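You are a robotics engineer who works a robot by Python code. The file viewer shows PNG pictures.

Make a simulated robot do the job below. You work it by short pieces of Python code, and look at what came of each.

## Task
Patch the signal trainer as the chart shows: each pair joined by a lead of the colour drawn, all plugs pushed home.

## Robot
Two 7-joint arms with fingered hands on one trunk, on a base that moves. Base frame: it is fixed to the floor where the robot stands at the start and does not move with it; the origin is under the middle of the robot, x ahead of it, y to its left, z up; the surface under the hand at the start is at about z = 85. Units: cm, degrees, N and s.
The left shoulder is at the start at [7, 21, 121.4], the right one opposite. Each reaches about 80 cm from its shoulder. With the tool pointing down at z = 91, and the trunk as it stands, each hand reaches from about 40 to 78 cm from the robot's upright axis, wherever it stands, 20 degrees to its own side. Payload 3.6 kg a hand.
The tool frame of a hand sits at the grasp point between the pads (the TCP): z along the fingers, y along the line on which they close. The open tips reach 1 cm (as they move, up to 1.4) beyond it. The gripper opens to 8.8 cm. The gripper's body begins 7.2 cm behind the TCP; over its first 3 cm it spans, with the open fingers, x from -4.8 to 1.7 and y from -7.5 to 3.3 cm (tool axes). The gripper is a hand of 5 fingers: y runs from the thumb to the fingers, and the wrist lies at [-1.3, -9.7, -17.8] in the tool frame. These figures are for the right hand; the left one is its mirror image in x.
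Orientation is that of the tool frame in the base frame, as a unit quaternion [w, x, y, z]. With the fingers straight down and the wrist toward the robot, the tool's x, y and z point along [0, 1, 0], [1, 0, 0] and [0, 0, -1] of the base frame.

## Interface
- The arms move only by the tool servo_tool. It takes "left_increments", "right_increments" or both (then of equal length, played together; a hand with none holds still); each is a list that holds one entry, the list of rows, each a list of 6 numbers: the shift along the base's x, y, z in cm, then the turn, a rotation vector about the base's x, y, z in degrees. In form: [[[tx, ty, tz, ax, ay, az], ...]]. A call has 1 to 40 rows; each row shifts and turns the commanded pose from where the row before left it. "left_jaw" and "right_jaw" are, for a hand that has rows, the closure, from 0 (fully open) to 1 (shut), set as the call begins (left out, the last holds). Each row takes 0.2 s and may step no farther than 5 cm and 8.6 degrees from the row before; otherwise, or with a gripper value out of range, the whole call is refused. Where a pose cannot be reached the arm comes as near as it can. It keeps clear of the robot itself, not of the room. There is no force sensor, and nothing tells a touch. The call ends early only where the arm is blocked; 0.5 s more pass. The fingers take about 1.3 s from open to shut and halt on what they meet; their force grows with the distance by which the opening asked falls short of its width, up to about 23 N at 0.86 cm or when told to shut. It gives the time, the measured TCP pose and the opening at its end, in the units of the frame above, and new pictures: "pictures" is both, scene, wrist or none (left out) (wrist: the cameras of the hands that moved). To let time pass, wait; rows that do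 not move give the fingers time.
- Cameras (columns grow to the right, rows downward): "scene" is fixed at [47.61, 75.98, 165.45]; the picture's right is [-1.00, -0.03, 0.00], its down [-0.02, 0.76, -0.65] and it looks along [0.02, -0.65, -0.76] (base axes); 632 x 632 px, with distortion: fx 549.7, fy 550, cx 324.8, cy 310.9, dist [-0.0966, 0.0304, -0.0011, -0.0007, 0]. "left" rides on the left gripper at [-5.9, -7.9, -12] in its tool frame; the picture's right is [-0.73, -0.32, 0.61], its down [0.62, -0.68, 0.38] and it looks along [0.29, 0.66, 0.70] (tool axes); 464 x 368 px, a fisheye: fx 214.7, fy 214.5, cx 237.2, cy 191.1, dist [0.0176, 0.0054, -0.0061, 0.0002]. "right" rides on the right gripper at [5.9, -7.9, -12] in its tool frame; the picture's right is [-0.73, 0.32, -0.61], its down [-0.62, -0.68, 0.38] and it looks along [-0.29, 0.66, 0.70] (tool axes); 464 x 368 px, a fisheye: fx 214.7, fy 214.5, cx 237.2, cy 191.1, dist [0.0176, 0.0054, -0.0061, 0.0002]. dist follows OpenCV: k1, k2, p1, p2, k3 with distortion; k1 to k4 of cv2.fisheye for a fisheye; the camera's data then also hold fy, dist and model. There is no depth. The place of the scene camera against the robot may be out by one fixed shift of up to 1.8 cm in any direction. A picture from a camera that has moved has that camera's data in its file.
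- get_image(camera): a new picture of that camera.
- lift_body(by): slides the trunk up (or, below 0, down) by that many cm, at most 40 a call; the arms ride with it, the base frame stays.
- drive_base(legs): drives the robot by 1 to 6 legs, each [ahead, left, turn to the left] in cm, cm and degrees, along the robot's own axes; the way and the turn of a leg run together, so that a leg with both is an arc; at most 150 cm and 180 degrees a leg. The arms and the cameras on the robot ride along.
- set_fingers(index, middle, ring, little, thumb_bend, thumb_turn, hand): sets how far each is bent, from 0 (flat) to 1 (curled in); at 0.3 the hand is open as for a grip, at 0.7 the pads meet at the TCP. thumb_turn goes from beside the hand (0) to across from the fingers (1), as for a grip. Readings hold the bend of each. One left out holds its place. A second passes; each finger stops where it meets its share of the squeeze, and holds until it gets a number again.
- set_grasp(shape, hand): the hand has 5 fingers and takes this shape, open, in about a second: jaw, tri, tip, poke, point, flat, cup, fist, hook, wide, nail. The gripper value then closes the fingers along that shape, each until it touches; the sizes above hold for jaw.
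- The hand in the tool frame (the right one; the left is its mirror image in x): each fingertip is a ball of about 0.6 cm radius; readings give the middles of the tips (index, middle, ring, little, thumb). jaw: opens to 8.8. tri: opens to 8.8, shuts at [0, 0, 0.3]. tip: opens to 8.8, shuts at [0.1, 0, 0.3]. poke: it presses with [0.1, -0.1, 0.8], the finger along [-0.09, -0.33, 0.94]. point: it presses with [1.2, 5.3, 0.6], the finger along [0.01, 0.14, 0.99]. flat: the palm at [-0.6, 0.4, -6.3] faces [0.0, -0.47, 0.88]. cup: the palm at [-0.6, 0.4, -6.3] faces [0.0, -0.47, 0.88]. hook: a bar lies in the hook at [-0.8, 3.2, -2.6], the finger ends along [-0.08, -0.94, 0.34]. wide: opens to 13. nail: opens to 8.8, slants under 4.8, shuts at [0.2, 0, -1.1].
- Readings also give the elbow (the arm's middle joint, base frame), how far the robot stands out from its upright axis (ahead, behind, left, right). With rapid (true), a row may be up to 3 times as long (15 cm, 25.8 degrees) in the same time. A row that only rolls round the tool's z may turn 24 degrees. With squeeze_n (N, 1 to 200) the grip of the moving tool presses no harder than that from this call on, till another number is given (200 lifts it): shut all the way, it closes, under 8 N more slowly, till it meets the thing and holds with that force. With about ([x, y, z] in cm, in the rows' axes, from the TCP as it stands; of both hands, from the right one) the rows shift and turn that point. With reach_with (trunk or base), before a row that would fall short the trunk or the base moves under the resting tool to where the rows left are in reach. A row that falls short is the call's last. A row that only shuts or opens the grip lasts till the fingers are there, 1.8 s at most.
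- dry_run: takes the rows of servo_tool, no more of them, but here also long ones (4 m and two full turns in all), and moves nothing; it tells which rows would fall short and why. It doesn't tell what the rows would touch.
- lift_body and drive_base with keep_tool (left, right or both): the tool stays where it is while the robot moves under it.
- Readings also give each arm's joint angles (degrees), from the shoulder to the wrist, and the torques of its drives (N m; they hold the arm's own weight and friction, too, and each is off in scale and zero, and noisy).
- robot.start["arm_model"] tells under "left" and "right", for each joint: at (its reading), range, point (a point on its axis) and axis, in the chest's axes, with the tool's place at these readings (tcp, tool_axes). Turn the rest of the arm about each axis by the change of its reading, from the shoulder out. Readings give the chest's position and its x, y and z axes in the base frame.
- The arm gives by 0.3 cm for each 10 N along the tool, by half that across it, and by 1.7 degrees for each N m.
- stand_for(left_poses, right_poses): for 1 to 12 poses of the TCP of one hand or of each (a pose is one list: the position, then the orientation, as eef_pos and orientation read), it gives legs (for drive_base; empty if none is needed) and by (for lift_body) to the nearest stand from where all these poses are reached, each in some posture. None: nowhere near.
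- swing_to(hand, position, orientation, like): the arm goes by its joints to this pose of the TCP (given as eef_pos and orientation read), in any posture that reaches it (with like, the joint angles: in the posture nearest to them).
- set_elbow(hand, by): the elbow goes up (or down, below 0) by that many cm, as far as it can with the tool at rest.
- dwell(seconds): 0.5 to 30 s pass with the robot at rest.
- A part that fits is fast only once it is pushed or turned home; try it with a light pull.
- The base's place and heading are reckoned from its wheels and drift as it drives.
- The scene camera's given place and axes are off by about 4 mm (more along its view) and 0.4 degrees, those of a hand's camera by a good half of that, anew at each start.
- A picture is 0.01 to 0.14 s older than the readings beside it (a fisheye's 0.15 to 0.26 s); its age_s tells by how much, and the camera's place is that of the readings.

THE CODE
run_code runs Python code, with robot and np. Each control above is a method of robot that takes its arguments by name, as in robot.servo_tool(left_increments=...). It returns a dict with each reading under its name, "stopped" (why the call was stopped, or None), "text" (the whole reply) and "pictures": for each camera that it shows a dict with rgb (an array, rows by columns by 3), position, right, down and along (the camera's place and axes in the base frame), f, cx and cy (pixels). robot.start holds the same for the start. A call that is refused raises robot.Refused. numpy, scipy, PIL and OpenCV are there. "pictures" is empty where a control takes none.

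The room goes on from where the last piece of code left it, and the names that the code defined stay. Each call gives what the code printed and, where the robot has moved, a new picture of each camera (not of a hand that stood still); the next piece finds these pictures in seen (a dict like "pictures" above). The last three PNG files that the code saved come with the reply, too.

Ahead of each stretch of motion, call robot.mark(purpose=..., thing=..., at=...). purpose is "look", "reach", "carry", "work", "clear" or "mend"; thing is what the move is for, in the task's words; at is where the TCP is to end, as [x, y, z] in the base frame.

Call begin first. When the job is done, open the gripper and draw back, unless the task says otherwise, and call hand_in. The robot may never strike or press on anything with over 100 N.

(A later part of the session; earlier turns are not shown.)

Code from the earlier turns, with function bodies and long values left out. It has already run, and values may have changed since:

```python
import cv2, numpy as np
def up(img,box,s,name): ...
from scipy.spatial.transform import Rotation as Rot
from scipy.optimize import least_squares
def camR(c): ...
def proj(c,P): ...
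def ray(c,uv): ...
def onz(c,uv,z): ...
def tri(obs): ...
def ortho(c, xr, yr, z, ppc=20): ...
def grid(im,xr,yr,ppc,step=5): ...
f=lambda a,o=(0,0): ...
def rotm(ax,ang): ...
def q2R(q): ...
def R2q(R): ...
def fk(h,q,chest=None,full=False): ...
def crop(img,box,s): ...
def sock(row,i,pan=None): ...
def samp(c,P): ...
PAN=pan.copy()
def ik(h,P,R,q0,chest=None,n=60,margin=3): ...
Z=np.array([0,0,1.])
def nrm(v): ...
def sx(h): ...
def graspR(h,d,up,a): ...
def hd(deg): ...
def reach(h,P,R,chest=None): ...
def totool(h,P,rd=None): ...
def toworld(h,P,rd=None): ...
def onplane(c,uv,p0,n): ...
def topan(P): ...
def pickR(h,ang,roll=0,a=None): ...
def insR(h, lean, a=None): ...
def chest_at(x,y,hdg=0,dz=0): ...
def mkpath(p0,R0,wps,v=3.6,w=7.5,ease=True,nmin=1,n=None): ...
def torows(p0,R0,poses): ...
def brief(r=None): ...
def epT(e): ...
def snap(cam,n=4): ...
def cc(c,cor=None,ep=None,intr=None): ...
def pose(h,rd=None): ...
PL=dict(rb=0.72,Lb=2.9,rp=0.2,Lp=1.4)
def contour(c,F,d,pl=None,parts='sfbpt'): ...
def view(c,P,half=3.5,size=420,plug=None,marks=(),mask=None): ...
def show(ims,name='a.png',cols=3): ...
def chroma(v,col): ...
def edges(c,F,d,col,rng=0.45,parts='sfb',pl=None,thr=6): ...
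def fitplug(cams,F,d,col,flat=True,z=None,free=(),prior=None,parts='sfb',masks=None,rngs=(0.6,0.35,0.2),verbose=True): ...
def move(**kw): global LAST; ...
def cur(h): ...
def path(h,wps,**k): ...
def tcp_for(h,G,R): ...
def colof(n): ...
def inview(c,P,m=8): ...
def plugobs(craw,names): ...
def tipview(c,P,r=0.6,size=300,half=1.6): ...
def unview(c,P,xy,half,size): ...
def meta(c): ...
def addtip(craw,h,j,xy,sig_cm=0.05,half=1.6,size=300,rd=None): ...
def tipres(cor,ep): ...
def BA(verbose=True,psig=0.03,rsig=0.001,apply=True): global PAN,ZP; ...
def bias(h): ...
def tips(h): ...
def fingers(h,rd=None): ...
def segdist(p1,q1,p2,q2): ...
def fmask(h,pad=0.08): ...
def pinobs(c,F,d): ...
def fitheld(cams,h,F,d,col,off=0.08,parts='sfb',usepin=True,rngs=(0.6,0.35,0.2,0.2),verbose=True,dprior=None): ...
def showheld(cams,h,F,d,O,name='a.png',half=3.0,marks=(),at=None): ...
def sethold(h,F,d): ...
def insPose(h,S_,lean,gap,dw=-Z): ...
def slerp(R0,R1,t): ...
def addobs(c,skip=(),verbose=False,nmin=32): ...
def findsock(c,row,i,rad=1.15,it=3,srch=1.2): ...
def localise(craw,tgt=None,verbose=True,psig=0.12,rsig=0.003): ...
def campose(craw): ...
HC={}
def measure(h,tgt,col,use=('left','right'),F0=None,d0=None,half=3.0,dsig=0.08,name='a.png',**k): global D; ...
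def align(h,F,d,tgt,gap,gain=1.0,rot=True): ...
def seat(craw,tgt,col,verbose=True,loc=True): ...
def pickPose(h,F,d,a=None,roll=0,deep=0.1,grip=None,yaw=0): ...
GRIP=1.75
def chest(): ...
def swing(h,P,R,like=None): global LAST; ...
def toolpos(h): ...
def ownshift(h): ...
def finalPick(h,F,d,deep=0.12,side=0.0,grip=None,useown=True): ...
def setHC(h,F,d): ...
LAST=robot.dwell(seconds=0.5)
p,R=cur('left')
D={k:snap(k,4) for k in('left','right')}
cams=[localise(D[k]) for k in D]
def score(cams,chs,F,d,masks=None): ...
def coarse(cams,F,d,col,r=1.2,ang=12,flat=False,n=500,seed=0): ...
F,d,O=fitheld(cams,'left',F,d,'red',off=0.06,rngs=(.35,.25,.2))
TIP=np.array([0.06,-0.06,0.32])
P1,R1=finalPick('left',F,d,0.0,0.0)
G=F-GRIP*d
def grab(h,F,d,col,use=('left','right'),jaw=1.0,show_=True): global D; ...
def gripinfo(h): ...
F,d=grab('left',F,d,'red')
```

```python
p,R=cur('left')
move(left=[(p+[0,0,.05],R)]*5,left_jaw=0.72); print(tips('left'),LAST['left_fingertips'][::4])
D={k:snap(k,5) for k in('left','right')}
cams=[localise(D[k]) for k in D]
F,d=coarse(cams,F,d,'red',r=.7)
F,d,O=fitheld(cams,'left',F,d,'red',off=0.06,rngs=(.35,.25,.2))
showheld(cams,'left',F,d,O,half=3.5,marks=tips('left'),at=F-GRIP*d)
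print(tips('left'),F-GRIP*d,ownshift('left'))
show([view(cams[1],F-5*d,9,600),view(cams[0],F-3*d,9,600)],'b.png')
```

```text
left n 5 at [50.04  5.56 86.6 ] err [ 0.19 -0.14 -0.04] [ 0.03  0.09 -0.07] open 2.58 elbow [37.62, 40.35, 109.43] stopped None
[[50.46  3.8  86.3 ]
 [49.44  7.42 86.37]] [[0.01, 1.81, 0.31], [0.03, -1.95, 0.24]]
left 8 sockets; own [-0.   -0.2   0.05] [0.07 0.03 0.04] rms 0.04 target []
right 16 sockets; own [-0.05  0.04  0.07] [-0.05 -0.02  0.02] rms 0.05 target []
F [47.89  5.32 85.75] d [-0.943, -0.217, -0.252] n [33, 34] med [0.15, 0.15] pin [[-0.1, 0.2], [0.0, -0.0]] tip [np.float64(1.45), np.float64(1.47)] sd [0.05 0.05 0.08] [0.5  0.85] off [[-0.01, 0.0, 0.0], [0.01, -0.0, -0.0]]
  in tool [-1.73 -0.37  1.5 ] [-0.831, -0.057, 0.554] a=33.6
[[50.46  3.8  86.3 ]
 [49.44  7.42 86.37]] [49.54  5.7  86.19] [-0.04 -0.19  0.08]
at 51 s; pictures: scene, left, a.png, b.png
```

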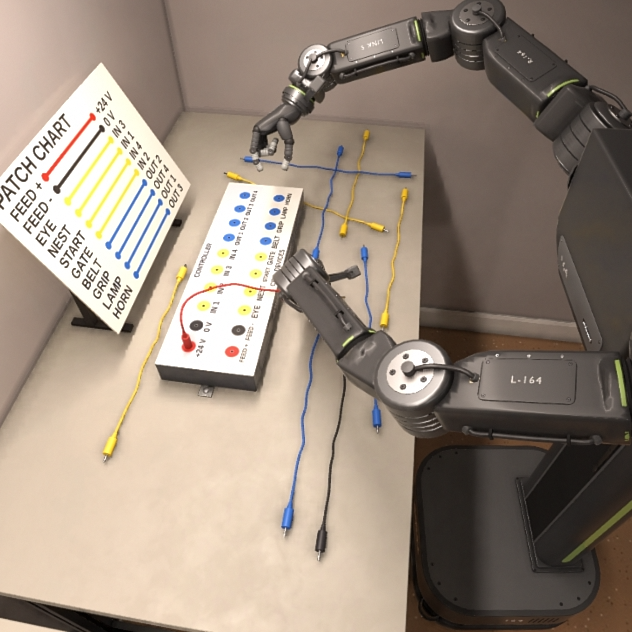

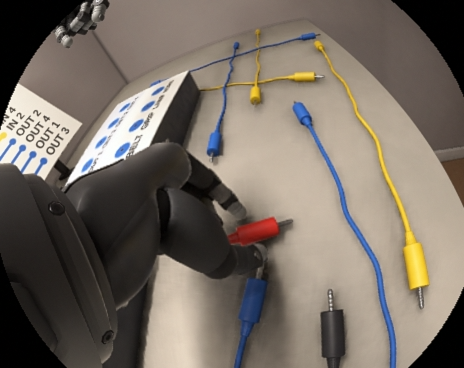

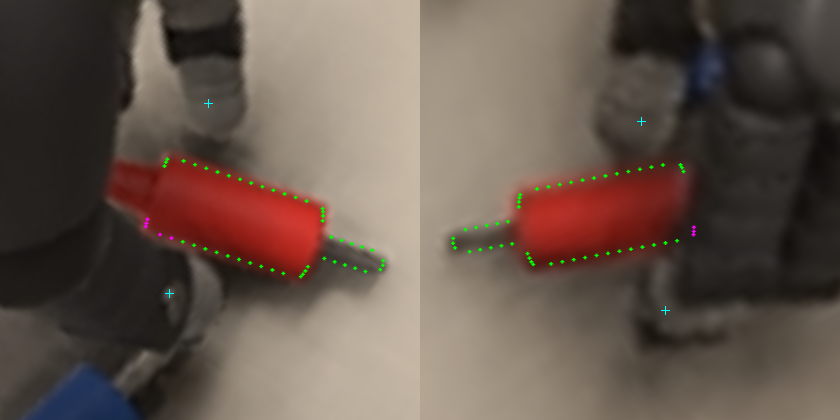

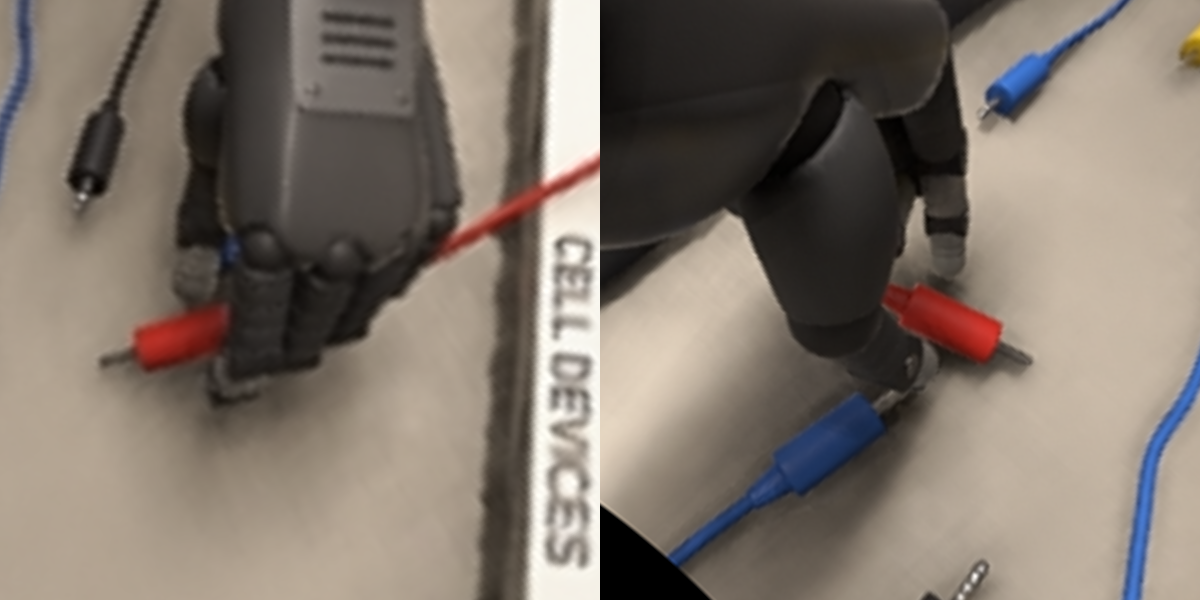

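```python
def ownshift(h): return campose(D[h])[0]-pose(h)[0]
print(ownshift('left'))
def finalPick(h,F,d,deep=0.12,side=0.0,grip=None,wown=0.7):
    G=F-(grip or GRIP)*d; up=nrm(Z-d*d[2]); p,R=cur(h)
    mid=toworld(h,TIP*[sx(h),1,1])+ownshift(h)*wown
    return p+(G-deep*up+side*R[:,1]-mid),R
TIP=np.array([0.03,-0.06,0.28])
P1,R1=finalPick('left',F,d,0.15,0.0); print(P1-cur('left')[0])
move(left=path('left',[(P1,R1)],v=0.4)); print(tips('left'))
def grab(h,F,d,col,use=('left','right'),jaw=1.0,sq=None,show_=True,name='a.png'):
    global D
    k={} if sq is None else dict(squeeze_n=sq)
    move(**{h:[cur(h)],h+'_jaw':jaw},**k)
    D={k:snap(k,4) for k in use}; cams=[localise(D[k],verbose=False) for k in D]
    F,d,O=fitheld(cams,h,F,d,col,off=0.06); setHC(h,F,d); gripinfo(h)
    if show_:showheld(cams,h,F,d,O,name,half=3.5,marks=tips(h),at=F-GRIP*d)
    return F,d
F,d=grab('left',F,d,'red',sq=5)
```

```text
[-0.11  0.1   0.13]
[-0.25  0.05 -0.39]
left n 3 at [49.66  5.65 86.3 ] err [ 0.06 -0.11  0.04] [ 0.03  0.09 -0.07] open 2.59 elbow [37.54, 40.72, 109.2] stopped None
[[50.08  3.89 86.  ]
 [49.06  7.51 86.07]]
left n 1 at [49.64  5.65 86.26] err [ 0.04 -0.11  0.  ] [ 0.03  0.09 -0.07] open 0.63 elbow [37.54, 40.72, 109.2] stopped None
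F [47.87  5.35 85.77] d [-0.936, -0.215, -0.28] n [24, 23] med [0.13, 0.12] pin [[-0.6, 0.4], [-0.1, 0.1]] tip [np.float64(1.49), np.float64(1.41)] sd [0.05 0.05 0.09] [0.76 1.14] off [[0.0, 0.01, 0.01], [-0.0, -0.01, -0.01]]
  in tool [-1.53 -0.21  1.05] [-0.814, -0.057, 0.578] a=35.3
  grip: tips [[-0.16, 0.94, 0.38], [-0.06, -1.19, 0.22]] along 1.64 past axis 0.14 opening 0.63
at 54 s; pictures: scene, left, a.png
```

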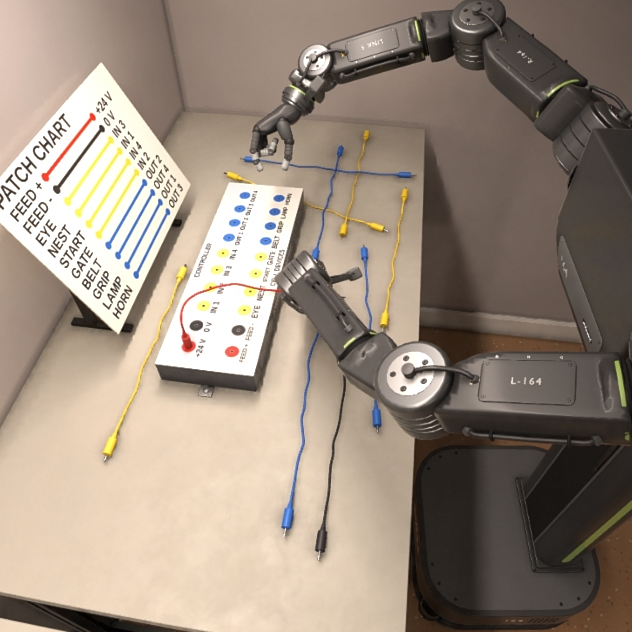

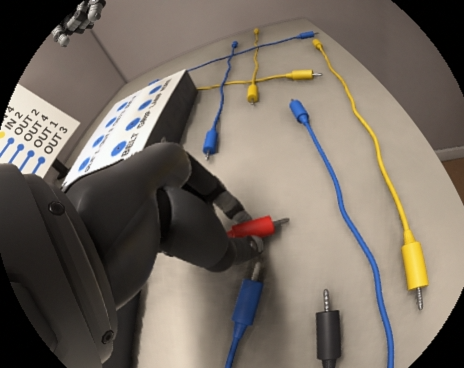

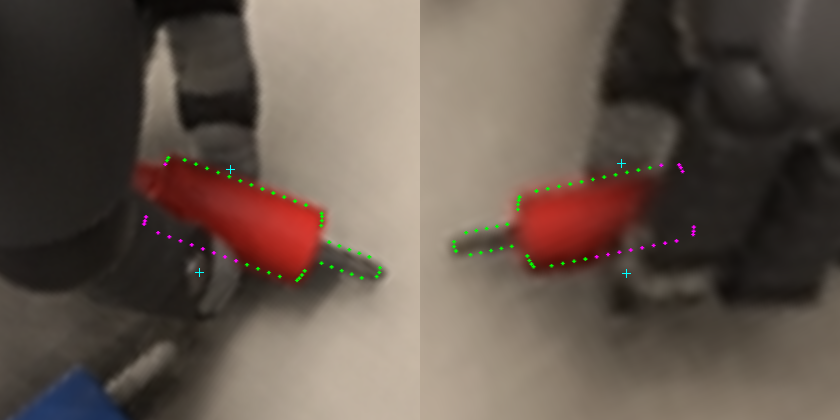

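```python
move(left=[cur('left')]*5,left_jaw=1.0,squeeze_n=200)
D={k:snap(k,4) for k in('left','right')}; cams=[localise(D[k],verbose=False) for k in D]
F,d,O=fitheld(cams,'left',F,d,'red',off=0.06); setHC('left',F,d); gripinfo('left')
showheld(cams,'left',F,d,O,half=3.5,marks=tips('left'),at=F-GRIP*d)
```

```text
left n 5 at [49.64  5.65 86.26] err [ 0.04 -0.11  0.  ] [ 0.03  0.09 -0.07] open 0.44 elbow [37.54, 40.72, 109.2] stopped None
F [47.89  5.37 85.76] d [-0.937, -0.203, -0.284] n [25, 22] med [0.21, 0.12] pin [[-0.5, 0.2], [0.1, -0.0]] tip [np.float64(1.49), np.float64(1.46)] sd [0.05 0.05 0.08] [0.69 1.12] off [[0.0, 0.01, 0.01], [-0.0, -0.01, -0.01]]
  in tool [-1.5  -0.22  1.04] [-0.811, -0.069, 0.581] a=35.5
  grip: tips [[-0.1, 0.83, 0.42], [-0.01, -1.14, 0.24]] along 1.64 past axis 0.18 opening 0.44
at 55 s; pictures: scene, a.png
```

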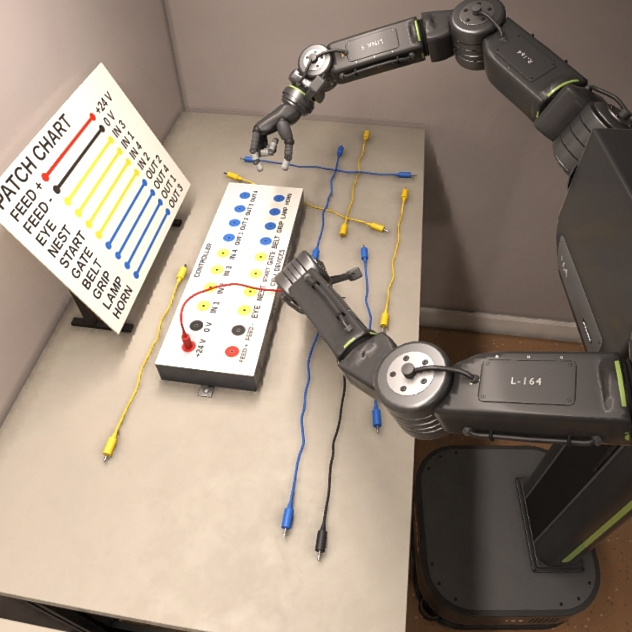

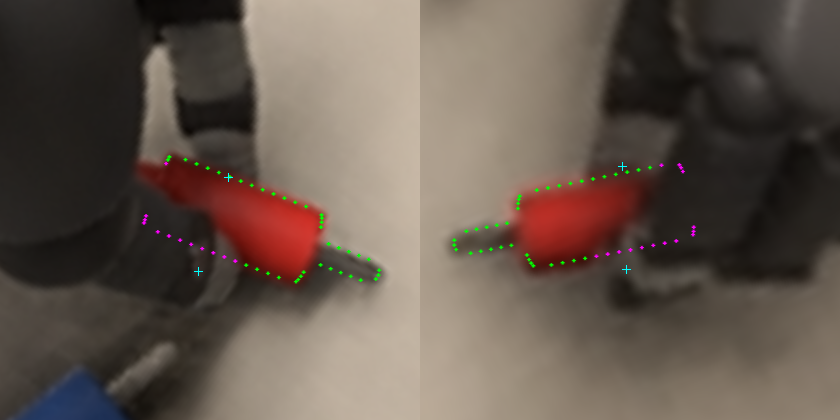

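```python
Ph,Rh=insPose('left',sock(0,0),168,1.5);p,R=cur('left')
pl_=path('left',[(p+[0.3,0.5,4],R),([55,20,99],slerp(R,Rh,.45)),([62,27,99],slerp(R,Rh,.85)),(Ph+[0,.3,1.8],Rh),(Ph,Rh)],v=3.2,w=7)
pr=path('right',[([59,-3,100],cur('right')[1])],v=2); pr=[cur('right')]*(len(pl_)-len(pr))+pr
if move(left=pl_,right=pr,dry=True):
    robot.mark(purpose="carry",thing="red plug to FEED +",at=Ph.tolist())
    move(left=pl_,right=pr); brief()
    F,d=measure('left',(0,0),'red'); gripinfo('left')
```

```text
dry: 16 rows; every row is in reach
left n 16 at [65.93 21.77 94.87] err [ 0.18 -0.03  0.12] [-0.17  0.22 -0.03] open 0.47 elbow [38.06, 57.81, 111.43] stopped None
right n 16 at [ 59.06  -3.03 100.15] err [ 0.06 -0.03  0.15] [ 0.32  0.21 -0.04] open 3.47 elbow [23.46, -21.67, 124.81] stopped None
t 58.8 stopped None base [3.2, 27.05, 0.2] chest z 121.4
left [65.72, 21.16, 94.87] open 0.47 q [70.2, 23.9, -90.2, 84.8, 44.5, -17.3, -32.8] elbow [38.06, 57.81, 111.43]
right [58.82, -3.63, 100.15] open 3.47 q [113.7, 67.6, -137.2, 90.3, -25.1, 27.4, 164.1] elbow [23.46, -21.67, 124.81]
left 9 sockets; own [-0.31  0.05 -0.02] [-0.11  0.06  0.02] rms 0.17 target [array([-0.  , -0.01])]
right 11 sockets; own [-0.01  0.04 -0.06] [-0.05  0.01  0.14] rms 0.07 target [array([ 0.01, -0.01])]
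F [65.9  21.58 93.09] d [-0.076, -0.039, -0.996] n [21, 22] med [0.15, 0.16] pin [[-1.6, 1.0], [0.2, 0.1]] tip [np.float64(1.43), np.float64(2.04)] sd [0.05 0.05 0.04] [0.98 0.87] off [[0.0, 0.01, 0.01], [-0.01, -0.02, -0.12]]
  in tool [-1.46  0.07  1.04] [-0.849, -0.023, 0.528] a=31.9
  cam-tool [-1.57 -0.01  1.19] [-0.85, -0.018, 0.526] | TIP-SOCKET [ 0.05 -0.37  1.67] face height 3.02 tilt [-4.35 -2.21]
  grip: tips [[-0.1, 0.83, 0.42], [-0.34, -1.07, 0.24]] along 1.60 past axis -0.03 opening 0.47
at 59 s; pictures: scene, right, left, a.png
```

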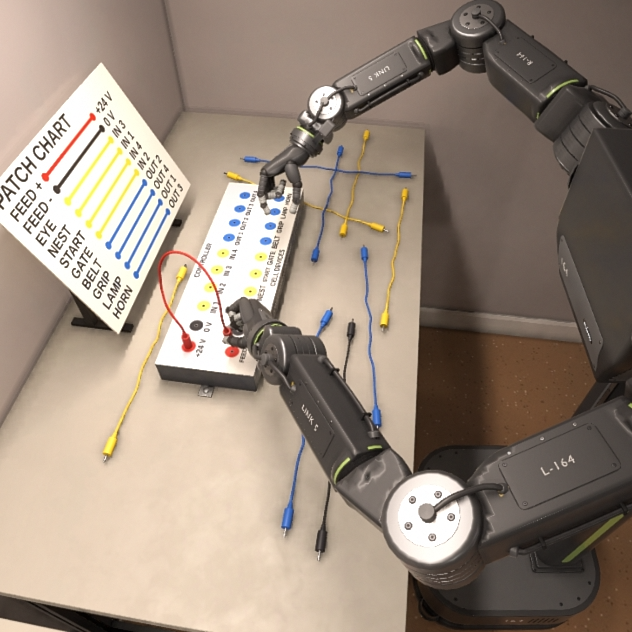

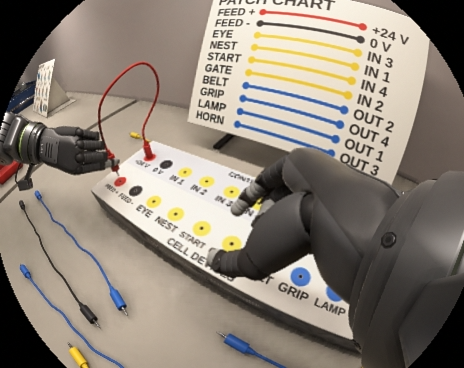

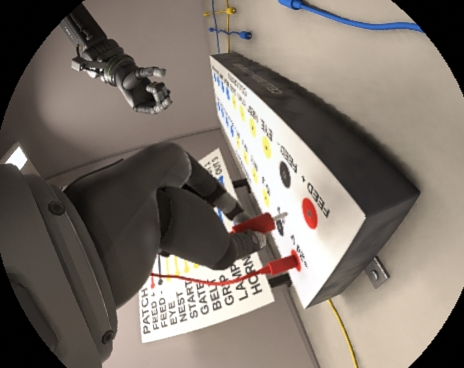

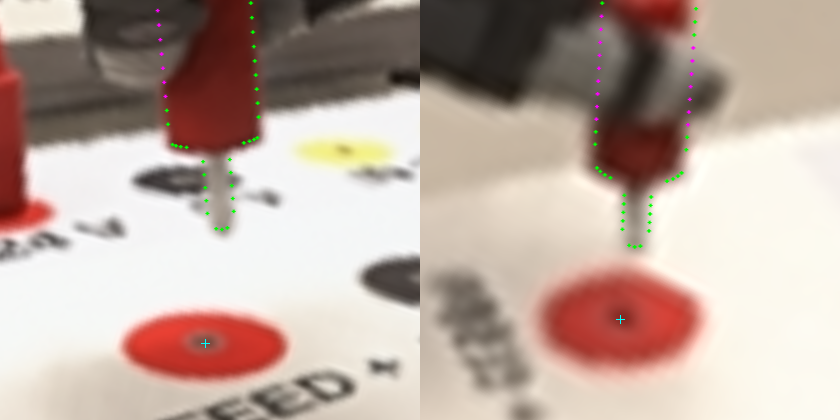

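```python
def align(h,F,d,tgt,gap,gain=1.0,rot=True):
    T=F+PL['Lp']*d; pm=campose(D[h])[0]; p,R=cur(h)
    ax=np.cross(d,-Z); dR=Rot.from_rotvec(ax*gain if rot else 0*ax).as_matrix()
    return p+(sock(*tgt)+[0,0,gap]-(pm+dR@(T-pm))),dR@R
move(left=path('left',[align('left',F,d,(0,0),0.4,0.9)],v=0.8))
F,d=measure('left',(0,0),'red'); gripinfo('left')
```

```text
left n 4 at [65.72 22.09 93.6 ] err [0.24 0.03 0.12] [-0.11  0.11  0.02] open 0.39 elbow [36.8, 57.88, 109.53] stopped None
left 4 sockets; own [-0.36 -0.09  0.21] [-0.06  0.16 -0.02] rms 0.25 target [array([-0.01, -0.01])]
right 11 sockets; own [-0.03  0.05 -0.06] [-0.06  0.    0.17] rms 0.07 target [array([ 0.01, -0.01])]
F [65.8  21.66 91.8 ] d [0.006, -0.096, -0.995] n [21, 23] med [0.12, 0.17] pin [[-0.0, 0.1], [-0.7, -0.5]] tip [np.float64(1.48), None] sd [0.05 0.05 0.03] [1.08 1.16] off [[-0.0, 0.0, 0.0], [0.0, -0.01, -0.01]]
  in tool [-1.45  0.36  1.09] [-0.833, 0.067, 0.549] a=33.3
  cam-tool [-1.57  0.13  1.26] [-0.831, 0.067, 0.552] | TIP-SOCKET [ 0.07 -0.36  0.39] face height 1.73 tilt [ 0.34 -5.48]
  grip: tips [[-0.1, 0.83, 0.42], [-0.2, -1.14, 0.23]] along 1.71 past axis 0.01 opening 0.39
at 60 s; pictures: scene, left, a.png
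```

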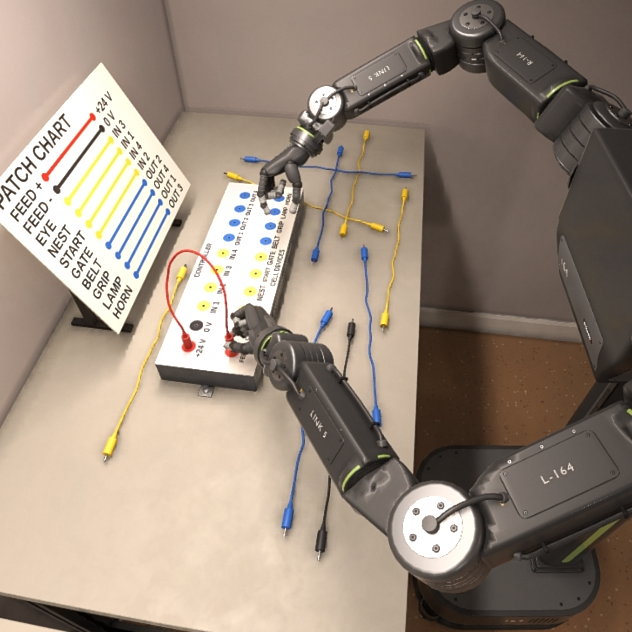

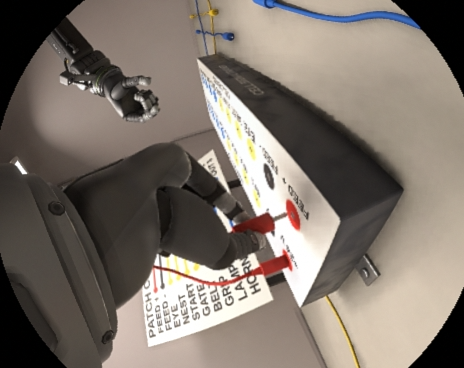

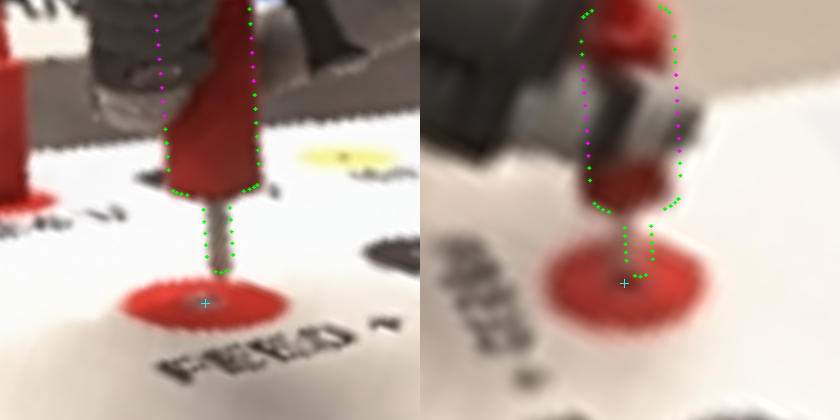

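```python
def latobs(c,F,d,col,win=0.55):
    """lateral centres of body and pin at stations along the axis, for a coarse camera"""
    C_=c['position'];v=nrm(C_-F);cs=v@d;sn=np.sqrt(1-cs*cs);e=nrm(d-v*cs);w=np.cross(v,e);ppc=c['f']/np.linalg.norm(C_-F);px=1/ppc
    out=[];rb=PL['rb'];t=np.arange(-rb-win-2*px,rb+win+2*px,0.02)
    ss=np.arange(-PL['Lb']+0.15,-0.05,0.2)
    V=samp(c,F+ss[:,None,None]*d+t[None,:,None]*w); ch=chroma(V,col)
    k=max(2,int(round(0.7*px/0.02))); g=np.zeros_like(ch); g[:,k:-k]=ch[:,2*k:]-ch[:,:-2*k]
    cand=[]
    for s,gi,ci in zip(ss,g,ch):
        L=np.where(np.abs(t+rb)<win)[0];Rr=np.where(np.abs(t-rb)<win)[0]
        a=L[gi[L].argmax()];b=Rr[gi[Rr].argmin()]
        if a in(L[0],L[-1]) or b in(Rr[0],Rr[-1]):continue
        wd=t[b]-t[a]; st=min(gi[a],-gi[b])
        if abs(wd-2*rb)<0.08+0.7*px and st>8 and st>0.35*max(gi[a],-gi[b]):
            seg=ci[a+k:b-k]
            if seg.min()>max(ci[max(a-2*k,0)],ci[min(b+2*k,len(t)-1)]): cand.append((s,(t[a]+t[b])/2,st))
    if cand:
        m=max(x[2] for x in cand); out+=[(s,tc,0.3*px,'b') for s,tc,st in cand if st>.45*m]
    s0=(0.05+1.0*px+abs(cs)*rb)/sn; ss=np.arange(s0,PL['Lp']-.1,0.15)
    if len(ss):
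        hw=PL['rp']+1.2*px; n=int(round(hw/0.02)); tt=np.arange(-win-hw,win+hw+.01,0.02)
        V=samp(c,F+ss[:,None,None]*d+tt[None,:,None]*w); V=cv2.GaussianBlur(V,(0,1),sigmaX=max(1,.5*PL['rp']/0.02),sigmaY=0.01)
        l,m,r_=V[:,:-2*n],V[:,n:-n],V[:,2*n:]
        a=m-l;b=m-r_; rd=np.sqrt(np.maximum((a*b).sum(2),0)); tm=tt[n:-n]
        for s,q in zip(ss,rd):
            j=q.argmax()
            if q[j]>14 and 0<j<len(q)-1:
                wq=np.clip(q-.6*q[j],0,None); lo=j;hi=j
                while lo>0 and wq[lo]>0:lo-=1
                while hi<len(q)-1 and wq[hi]>0:hi+=1
                out.append((s,(wq[lo:hi]*tm[lo:hi]).sum()/wq[lo:hi].sum(),0.25*px,'p'))
    return out,w
def fit2(cown,others,h,F,d,col,dprior=None,verbose=True,usepin=True,parts='sfb',rngs=(0.45,0.3,0.2)):
    F=np.array(F,float);d=nrm(d);mk=fmask(h)
    for it,rng in enumerate(rngs):
        e=list(edges(cown,F,d,col,rng,parts)); e[2]&=mk(cown,contour(cown,F,d,None,parts)[0]); e[2]&=e[4]>0.25*np.percentile(e[4][e[2]],75)
        LO=[latobs(c,F,d,col,0.6 if it==0 else 0.35) for c in [cown]+others]
        LO[0]=([o for o in LO[0][0] if o[3]=='p'],LO[0][1])
        if not usepin: LO=[([o for o in l if o[3]!='p'],w) for l,w in LO]
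        e1=nrm(np.cross(d,Z if abs(d[2])<.8 else [1,0,0]));e2=np.cross(d,e1)
        def un(x): return F+x[:3],nrm(d+x[3]*e1+x[4]*e2)
        def res(x,parts_=False):
            F2,d2=un(x); uv=contour(cown,F2,d2,None,parts)[1]
            R=[(((uv-e[0])*e[1]).sum(1)+x[5])[e[2]]/0.4]
            for l,w in LO: R.append(np.array([((F2-F+s*(d2-d))@w-tc)/(max(sg,0.025) if not parts_ else 1) for s,tc,sg,_ in l]))
            if parts_:return R
            R+=[[x[5]/0.3],x[:5]/2]
            if dprior is not None:R+=[(d2-dprior[1])/dprior[2],(F2-GRIP*d2-dprior[0])/dprior[3]]
            return np.concatenate(R)
        sol=least_squares(res,np.zeros(6),loss='cauchy' if it else 'soft_l1',f_scale=1.5,max_nfev=20); rr=res(sol.x,True); F,d=un(sol.x)
    sd=np.sqrt(np.diag(np.linalg.inv(sol.jac.T@sol.jac)))
    if verbose:
        print('  own n',len(rr[0]),'med %.2f'%(np.median(np.abs(rr[0]))*.4),'sd',sd[:3],np.degrees(sd[3:5]))
        for c,(l,w),r_ in zip([cown]+others,LO,rr[1:]): print('   ',c['name'],' '.join('%s%.1f:%+.2f'%(o[3],o[0],x) for o,x in zip(l,r_)))
    return F,d
def measure(h,tgt,col,use=('left','right'),F0=None,d0=None,half=3.0,dsig=0.08,gsig=0.2,name='a.png',resnap=True,**k):
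    global D
    if resnap: D={n:snap(n,6) for n in use}
    use=[h]+[n for n in use if n!=h]; cams=[localise(D[n],tgt,verbose=False) for n in use]
    p,R=campose(D[h])
    if F0 is None: Ft,dt=HC[h]; F0=p+R@Ft; d0=R@dt
    F,d=fit2(cams[0],cams[1:],h,F0,d0,col,dprior=(F0-GRIP*d0,d0,dsig,gsig),**k)
    setHC(h,F,d); S_=sock(*tgt); T=F+PL['Lp']*d
    print('  cam-tool',HC[h][0],HC[h][1].round(3).tolist(),'| TIP-SOCKET',T-S_,'face %.2f'%(F-S_)[2],'tilt',np.degrees(d[:2]))
    showheld(cams,h,F,d,np.zeros((len(cams),3)),name,half,marks=[S_],at=(F+S_)/2+[0,0,.7]); gripinfo(h)
    return F,d
PL['Lp']=1.4
F,d=measure('left',(0,0),'red',use=('left','right','scene'))
```

```text
own n 21 med 0.11 sd [0.02 0.02 0.02] [0.71 0.69]
    left p0.3:-0.01 p0.4:+0.00 p0.6:-0.01 p0.7:+0.00 p0.9:+0.01 p1.0:+0.00 p1.2:+0.01
    right b-2.5:-0.04 b-2.3:+0.01 b-2.1:-0.03 b-0.1:-0.14 p0.6:-0.02 p0.8:-0.00 p0.9:+0.14 p1.1:+0.26
    scene b-2.5:-0.09 b-2.3:-0.05 b-2.1:-0.03 b-1.9:-0.00 b-1.7:+0.04 b-1.3:+0.03 p1.2:-0.02
  cam-tool [-1.66  0.02  1.1 ] [-0.873, 0.022, 0.487] | TIP-SOCKET [-0.19 -0.15  0.34] face 1.74 tilt [-3.61 -2.17]
  grip: tips [[-0.1, 0.83, 0.42], [-0.2, -1.14, 0.23]] along 1.70 past axis 0.06 opening 0.39
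at 60 s; pictures: a.png
```

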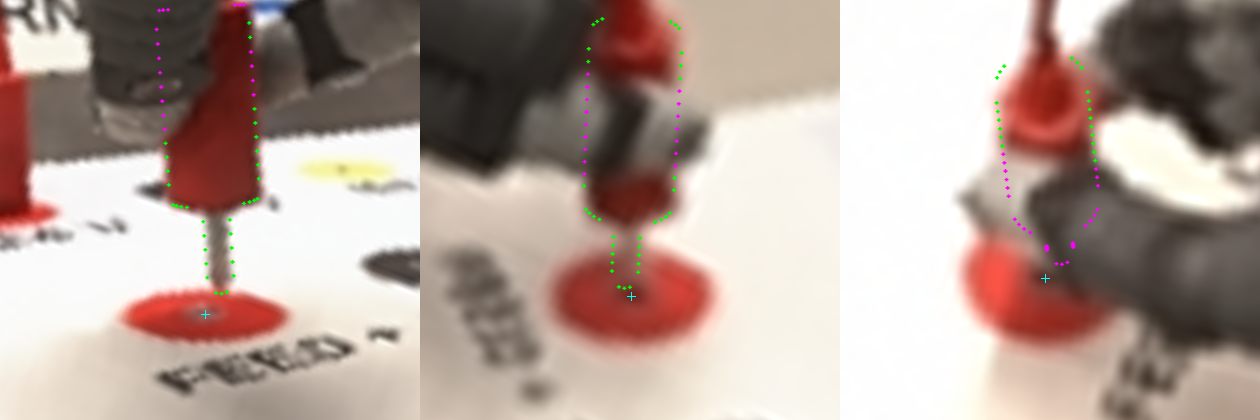

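```python
move(left=path('left',[align('left',F+[0.03,-0.02,0],d,(0,0),0.2,0.5)],v=0.4))
F,d=measure('left',(0,0),'red',use=('left','right','scene'))
```

```text
left n 1 at [65.69 22.11 93.48] err [ 0.15 -0.06  0.14] [-0.01  0.12 -0.  ] open 0.39 elbow [36.44, 57.82, 108.77] stopped None
  own n 27 med 0.15 sd [0.03 0.02 0.01] [0.71 0.76]
    left p0.2:-0.02 p0.4:-0.00 p0.5:+0.01 p0.7:+0.01 p0.8:+0.00 p1.0:+0.01 p1.1:+0.00 p1.3:+0.02
    right b-2.5:-0.02 b-2.3:+0.00 b-2.1:-0.05 p0.7:-0.12 p0.9:-0.09 p1.0:+0.00 p1.2:+0.16
    scene b-2.5:-0.06 p1.1:-0.11 p1.2:-0.13
  cam-tool [-1.59 -0.08  1.08] [-0.885, -0.04, 0.464] | TIP-SOCKET [-0.09  0.26  0.13] face 1.53 tilt [-2.41  2.5 ]
  grip: tips [[-0.1, 0.83, 0.42], [-0.08, -1.1, 0.18]] along 1.68 past axis -0.00 opening 0.39
at 62 s; pictures: scene, a.png
```

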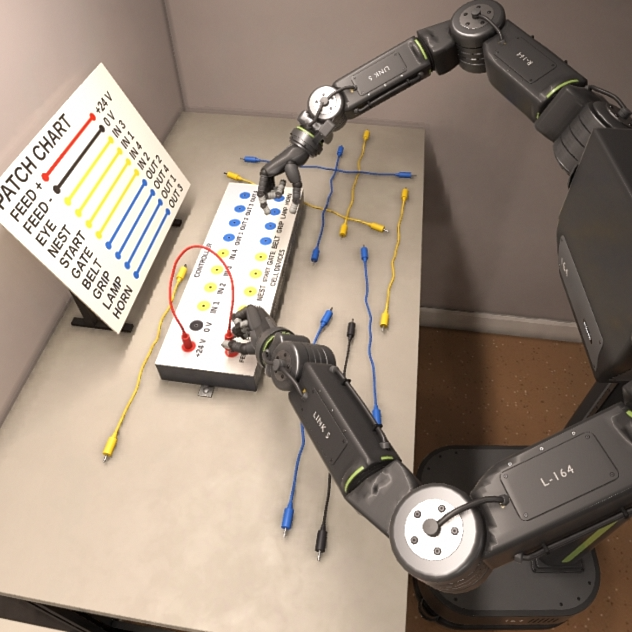

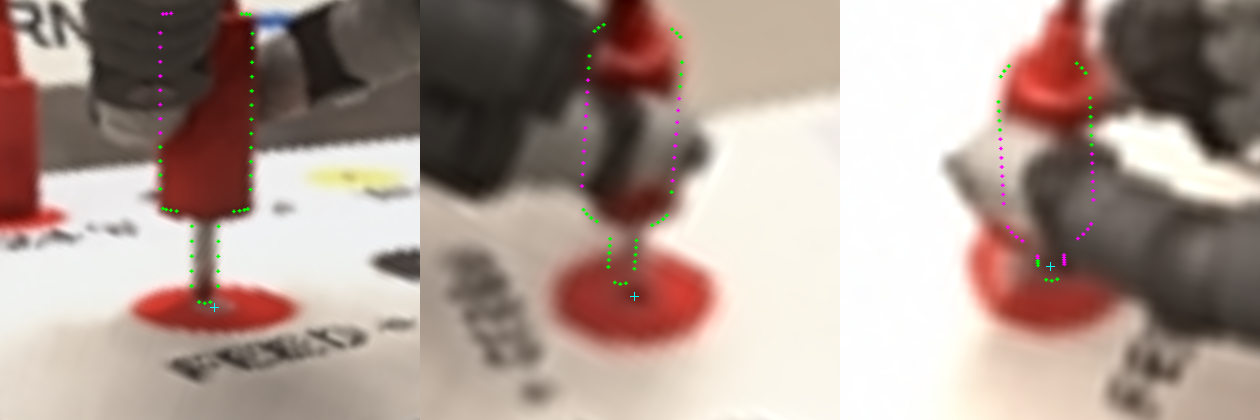

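```python
robot.mark(purpose="work",thing="push red plug home in FEED +",at=(cur('left')[0]-[0,0,1.6]).tolist())
p,R=cur('left'); print(LAST['left_joint torques'])
move(left=[(p+[-.03,-.12,0],R),(p+[-.03,-.12,-.1],R),(p+[-.03,-.12,-.3],R),(p+[-.03,-.12,-.55],R),(p+[-.03,-.12,-.8],R)])
print(LAST['left_joint torques'])
def look(h,tgt,col,use=('left','right'),name='a.png'):
    global D
    D={n:snap(n,6) for n in use}
    show([seat(D[n],tgt,col,verbose=(n==h))[1] for n in [h]+[n for n in use if n!=h]],name)
    print('tips',LAST[h+'_fingertips'][::4],'torques',LAST[h+'_joint torques'][:4],'cam tool',campose(D[h])[0]-sock(*tgt))
look('left',(0,0),'red')
```

```text
[9.59, -0.99, 5.68, 2.89, -0.2, 0.63, 0.06]
left n 5 at [65.55 22.1  92.57] err [0.04 0.05 0.03] [-0.11  0.13 -0.06] open 0.0 elbow [36.35, 57.8, 108.17] stopped None
[9.83, -0.94, 5.35, 2.98, -0.09, 0.68, 0.05]
seat left [(-0.52, -0.42, 1), (-0.44, -0.44, 1), (0.44, 0.02, 0), (0.52, 0.5, 0)]
tips [[-0.33, -0.7, 0.06], [0.54, 0.24, -0.16]] torques [9.83, -0.94, 5.35, 2.98] cam tool [-0.32  0.19  2.62]
at 64 s; pictures: scene, left, a.png
```

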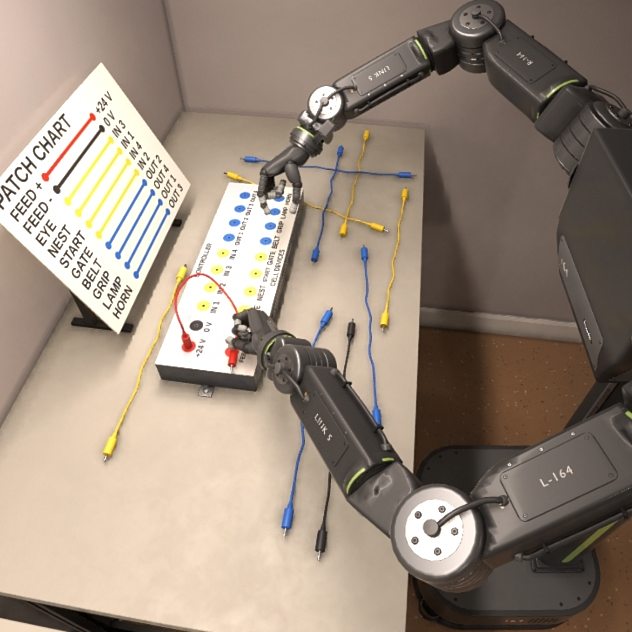

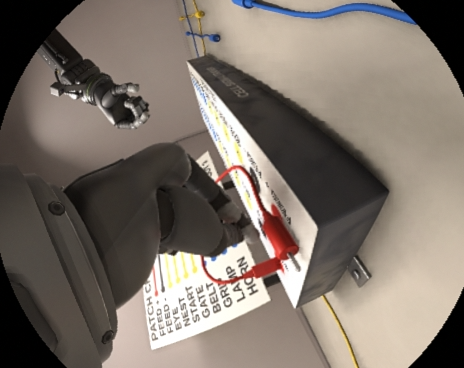

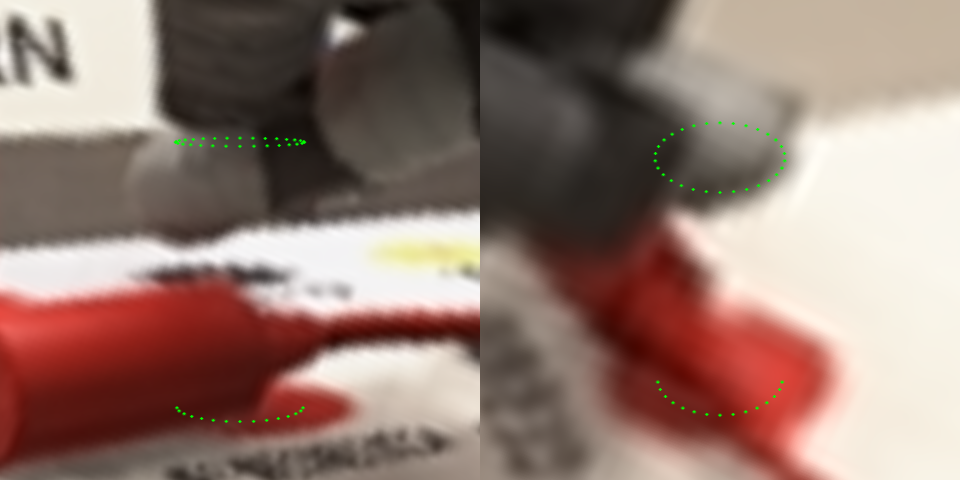

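```python
robot.mark(purpose="mend",thing="red plug lying on the panel",at=[56,39,97])
p,R=cur('left'); Rw=pickR('left',-100)
pl_=path('left',[(p+[-2.5,1,3.5],R),([59,31,99],slerp(R,Rw,.5)),([56,39,97],Rw)])
if move(left=pl_,dry=True): move(left=pl_,left_jaw=0.62)
brief()
D={k:snap(k,5) for k in('left','right','scene')}; cams=[localise(D[k]) for k in D]
show([view(c,np.array([66,19,92.]),12,480) for c in cams])
```

```text
dry: 20 rows; every row is in reach
left n 20 at [56.09 39.02 96.95] err [ 0.09  0.02 -0.05] [-0.19 -0.03 -0.03] open 3.39 elbow [25.25, 70.57, 106.67] stopped None
t 68.3 stopped None base [3.2, 27.05, 0.2] chest z 121.24
left [55.9, 38.42, 96.95] open 3.39 q [40.7, 51.2, -47.6, 108.0, 70.6, -46.6, 44.7] elbow [25.25, 70.57, 106.67]
right [58.75, -3.56, 100.28] open 3.47 q [113.7, 67.5, -137.1, 90.2, -25.0, 27.5, 164.1] elbow [23.46, -21.67, 124.81]
left 11 sockets; own [ 0.2  -0.08  0.09] [ 0.11 -0.11  1.23] rms 0.09 target []
right 10 sockets; own [-0.06  0.05  0.08] [-0.01 -0.02  0.01] rms 0.07 target []
scene 19 sockets; own [0.01 0.03 0.02] [ 0.02 -0.01  0.02] rms 0.03 target []
at 68 s; pictures: scene, left, a.png
```

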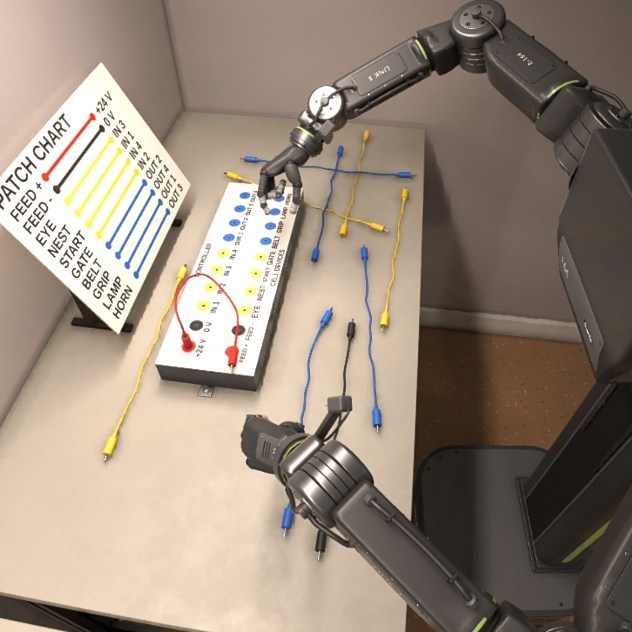

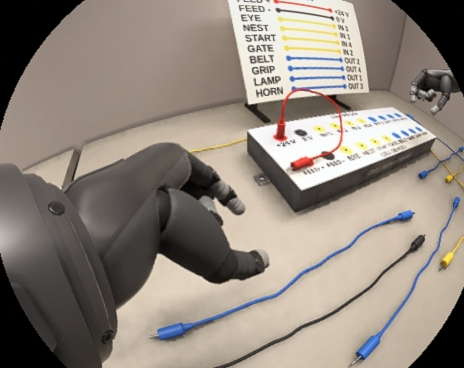

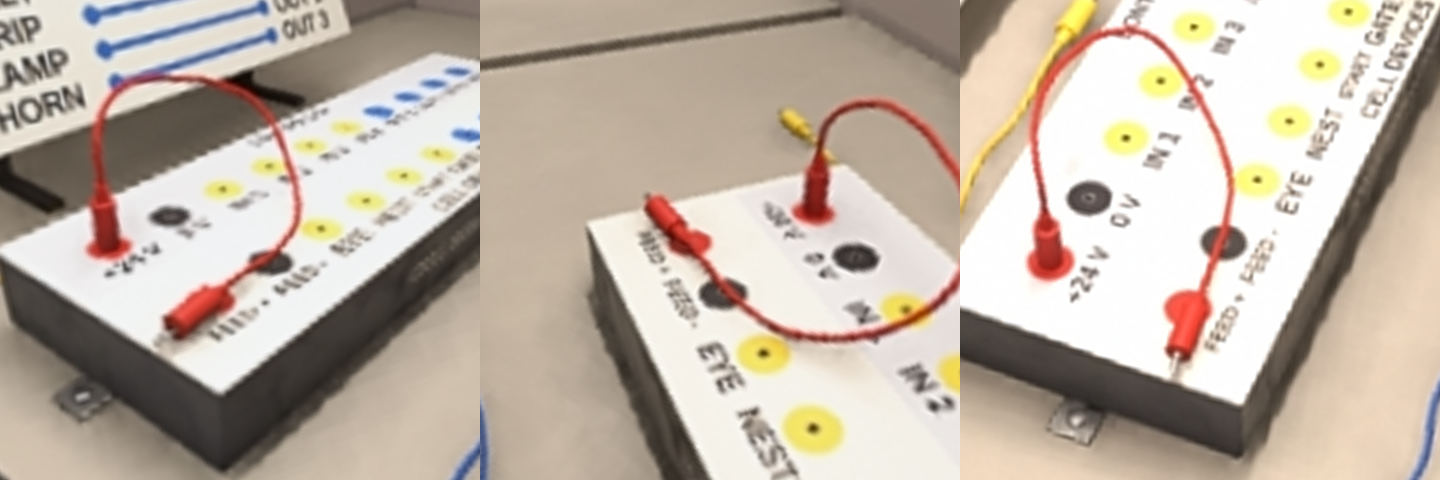

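```python
p_=onz(cams[2],(232,359),PAN[2]+.65)[0]
F,d=coarse(cams,p_+1.3*hd(88),hd(88),'red',r=.6)
F,d,O=fitheld(cams,None,F,d,'red',off=0.06,rngs=(.35,.25,.2),usepin=False)
showheld(cams,None,F,d,O,half=3.5,at=F-1.3*d)
Pg,Rg=pickPose('right',F,d,deep=0.05); print(Pg)
pr=path('right',[([59,14,101],slerp(cur('right')[1],Rg,.7)),(Pg+[-1,0,6],Rg),(Pg+[0,0,1.3],Rg)])
ok=move(right=pr+mkpath(*pr[-1],[(Pg,Rg)]),dry=True)
```

```text
F [65.22 24.75 91.05] d [0.096, 0.985, -0.141] n [32, 38, 31] med [0.21, 0.09, 0.21] pin [] tip [None, None, None] sd [0.06 0.06 0.07] [1.38 2.08] off [[-0.04, -0.03, -0.0], [-0.01, 0.01, 0.01], [0.05, 0.02, -0.0]]
[65.09 22.84 91.47]
dry: 12 rows; right hand would fall short: row 3, 4, 5, 6 (row 3: joint 3, 7 at its end (1 is at the shoulder); short by 3.4 cm and 2.0 degrees; another posture of the arm reaches the last pose; with reach_with the robot looks for a place from which the rows are in reach)
right fingertips at the last pose, as now bent (base frame): [[67.1, 22.2, 91.4], [64.1, 19.6, 94.7], [63.8, 18.1, 94.6], [63.6, 17.1, 94.5], [62.5, 22.6, 91.5]]
at 68 s; pictures: scene, a.png
```

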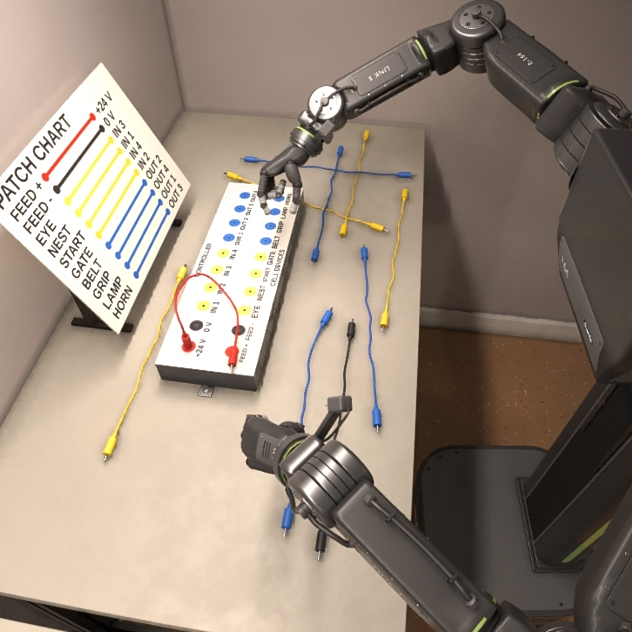

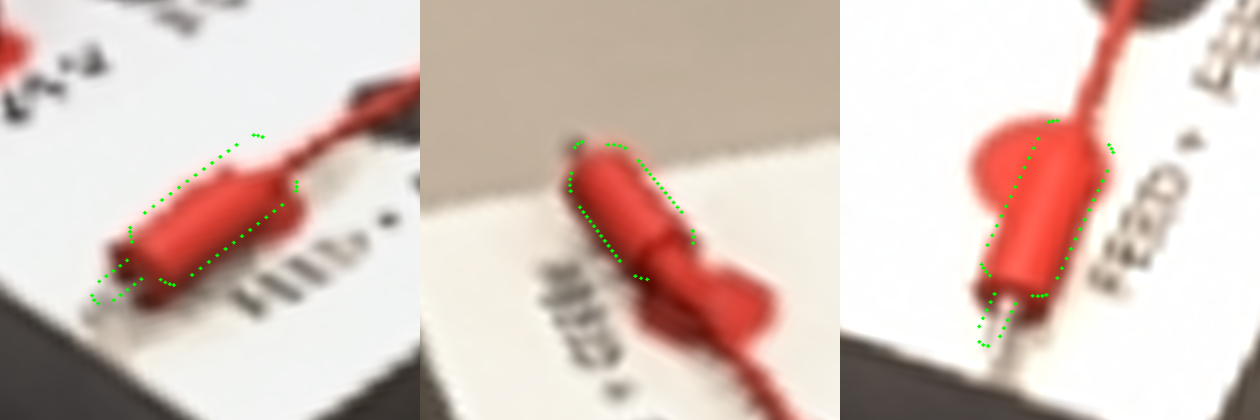

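```python
p_=onz(cams[2],unview(cams[2],F-1.3*d,(166,303),3.5,420),PAN[2]+.65)[0]
F,d=fitplug(cams,p_,hd(86),'red',z=PAN[2]+.65,rngs=(.3,.2,.2),parts='sf')
showheld(cams,None,F,d,np.zeros((3,3)),half=3.5,at=F-1.3*d)
Pg,Rg=pickPose('right',F,d,deep=0.05); print(Pg)
q0=np.array(LAST['right_joint angles']); Pm=np.array([61,18,101.])
q1,e=ik('right',Pm,Rg,[70,25,-85,90,20,-35,120],chest()); print(q1.round(0),e,fk('right',q1,chest(),True)[2][3])
print([fk('right',q0+(q1-q0)*t,chest())[0].round(0).tolist() for t in np.linspace(0,1,6)])
```

```text
F [65.33 25.04 90.72] d [-0.058, 0.998, -0.001] hdg 93.3 {} n [30, 32, 22] med px [0.17, 0.23, 0.26] sd [0.03 0.04 0.  ] [1.22 0.18]
[65.5  23.1  90.87]
[  97.   49. -113.  102.   72.  -21.   77.] 0.010390131467906046 [ 32.69 -14.94 122.88]
[[59.0, -3.0, 100.0], [62.0, 2.0, 103.0], [64.0, 6.0, 105.0], [65.0, 10.0, 105.0], [64.0, 14.0, 103.0], [61.0, 18.0, 101.0]]
at 68 s; pictures: a.png
```

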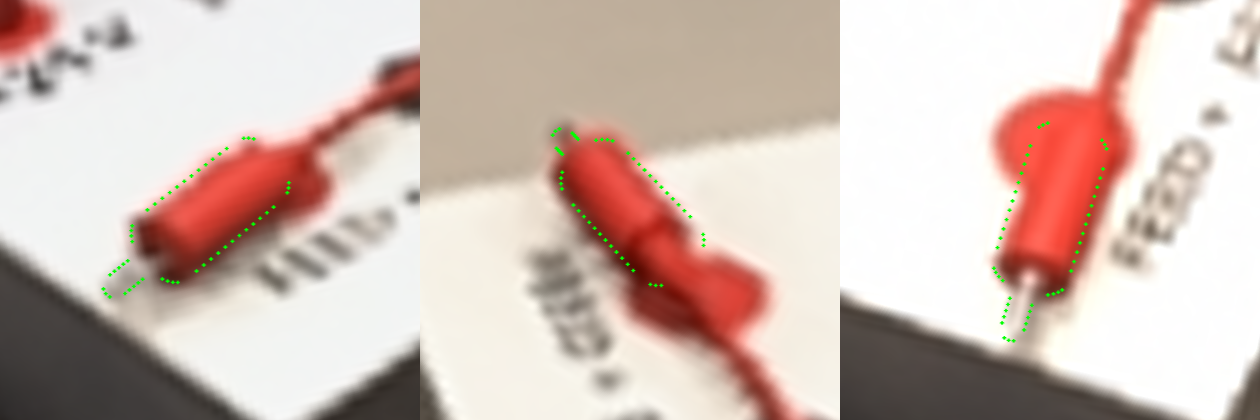

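```python
d=hd(89);Pg,Rg=pickPose('right',F,d,deep=0.05)
robot.mark(purpose="mend",thing="red plug lying on the panel",at=Pg.tolist())
swing('right',[61,19,101],Rg,[85,35,-100,98,55,-28,90])
pr=path('right',[(Pg+[-.8,0,5],Rg),(Pg+[0,0,1.2],Rg)],v=3)
move(right=pr,right_jaw=0.66); brief()
D={k:snap(k,5) for k in('right','left')}; cams=[localise(D[k]) for k in D]
F,d,O=fitheld(cams,'right',F,d,'red',off=0.06,rngs=(.35,.25,.2),usepin=True,parts='sf',dprior=(d,np.array([.2,.2,.03])))
showheld(cams,'right',F,d,O,half=3.5,marks=tips('right'),at=F-GRIP*d); print(ownshift('right'))
```

```text
right swung to [ 60.91  19.22 101.05] [81.0, 50.5, -91.4, 105.4, 59.4, -34.4, 83.5] None
right n 6 at [65.44 23.1  92.01] err [ 0.08  0.01 -0.06] [ 0.05  0.24 -0.06] open 2.96 elbow [35.17, -10.04, 112.48] stopped None
t 72.5 stopped None base [3.2, 27.05, 0.2] chest z 121.07
left [55.84, 38.61, 97.02] open 3.39 q [40.8, 51.3, -47.5, 108.2, 70.6, -46.8, 44.9] elbow [25.34, 70.59, 106.98]
right [65.23, 22.49, 92.01] open 2.96 q [71.3, 36.5, -91.7, 86.1, 53.5, -26.4, 81.9] elbow [35.17, -10.04, 112.48]
right no sockets
left 3 sockets; own [0.04 0.02 0.03] [-0.06 -0.06  0.03] rms 0.10 target []
F [65.37 25.09 90.68] d [0.072, 0.984, -0.162] n [25, 32] med [0.14, 0.2] pin [[0.5, -0.2], [-0.7, -0.8]] tip [np.float64(1.43), None] sd [0.09 0.06 0.12] [3.24 5.16] off [[-0.03, -0.0, -0.02], [0.03, 0.0, 0.02]]
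  in tool [ 0.67 -0.1   2.29] [0.65, 0.055, 0.758] a=49.3
[-0.07  0.03  0.07]
at 73 s; pictures: scene, right, a.png
```

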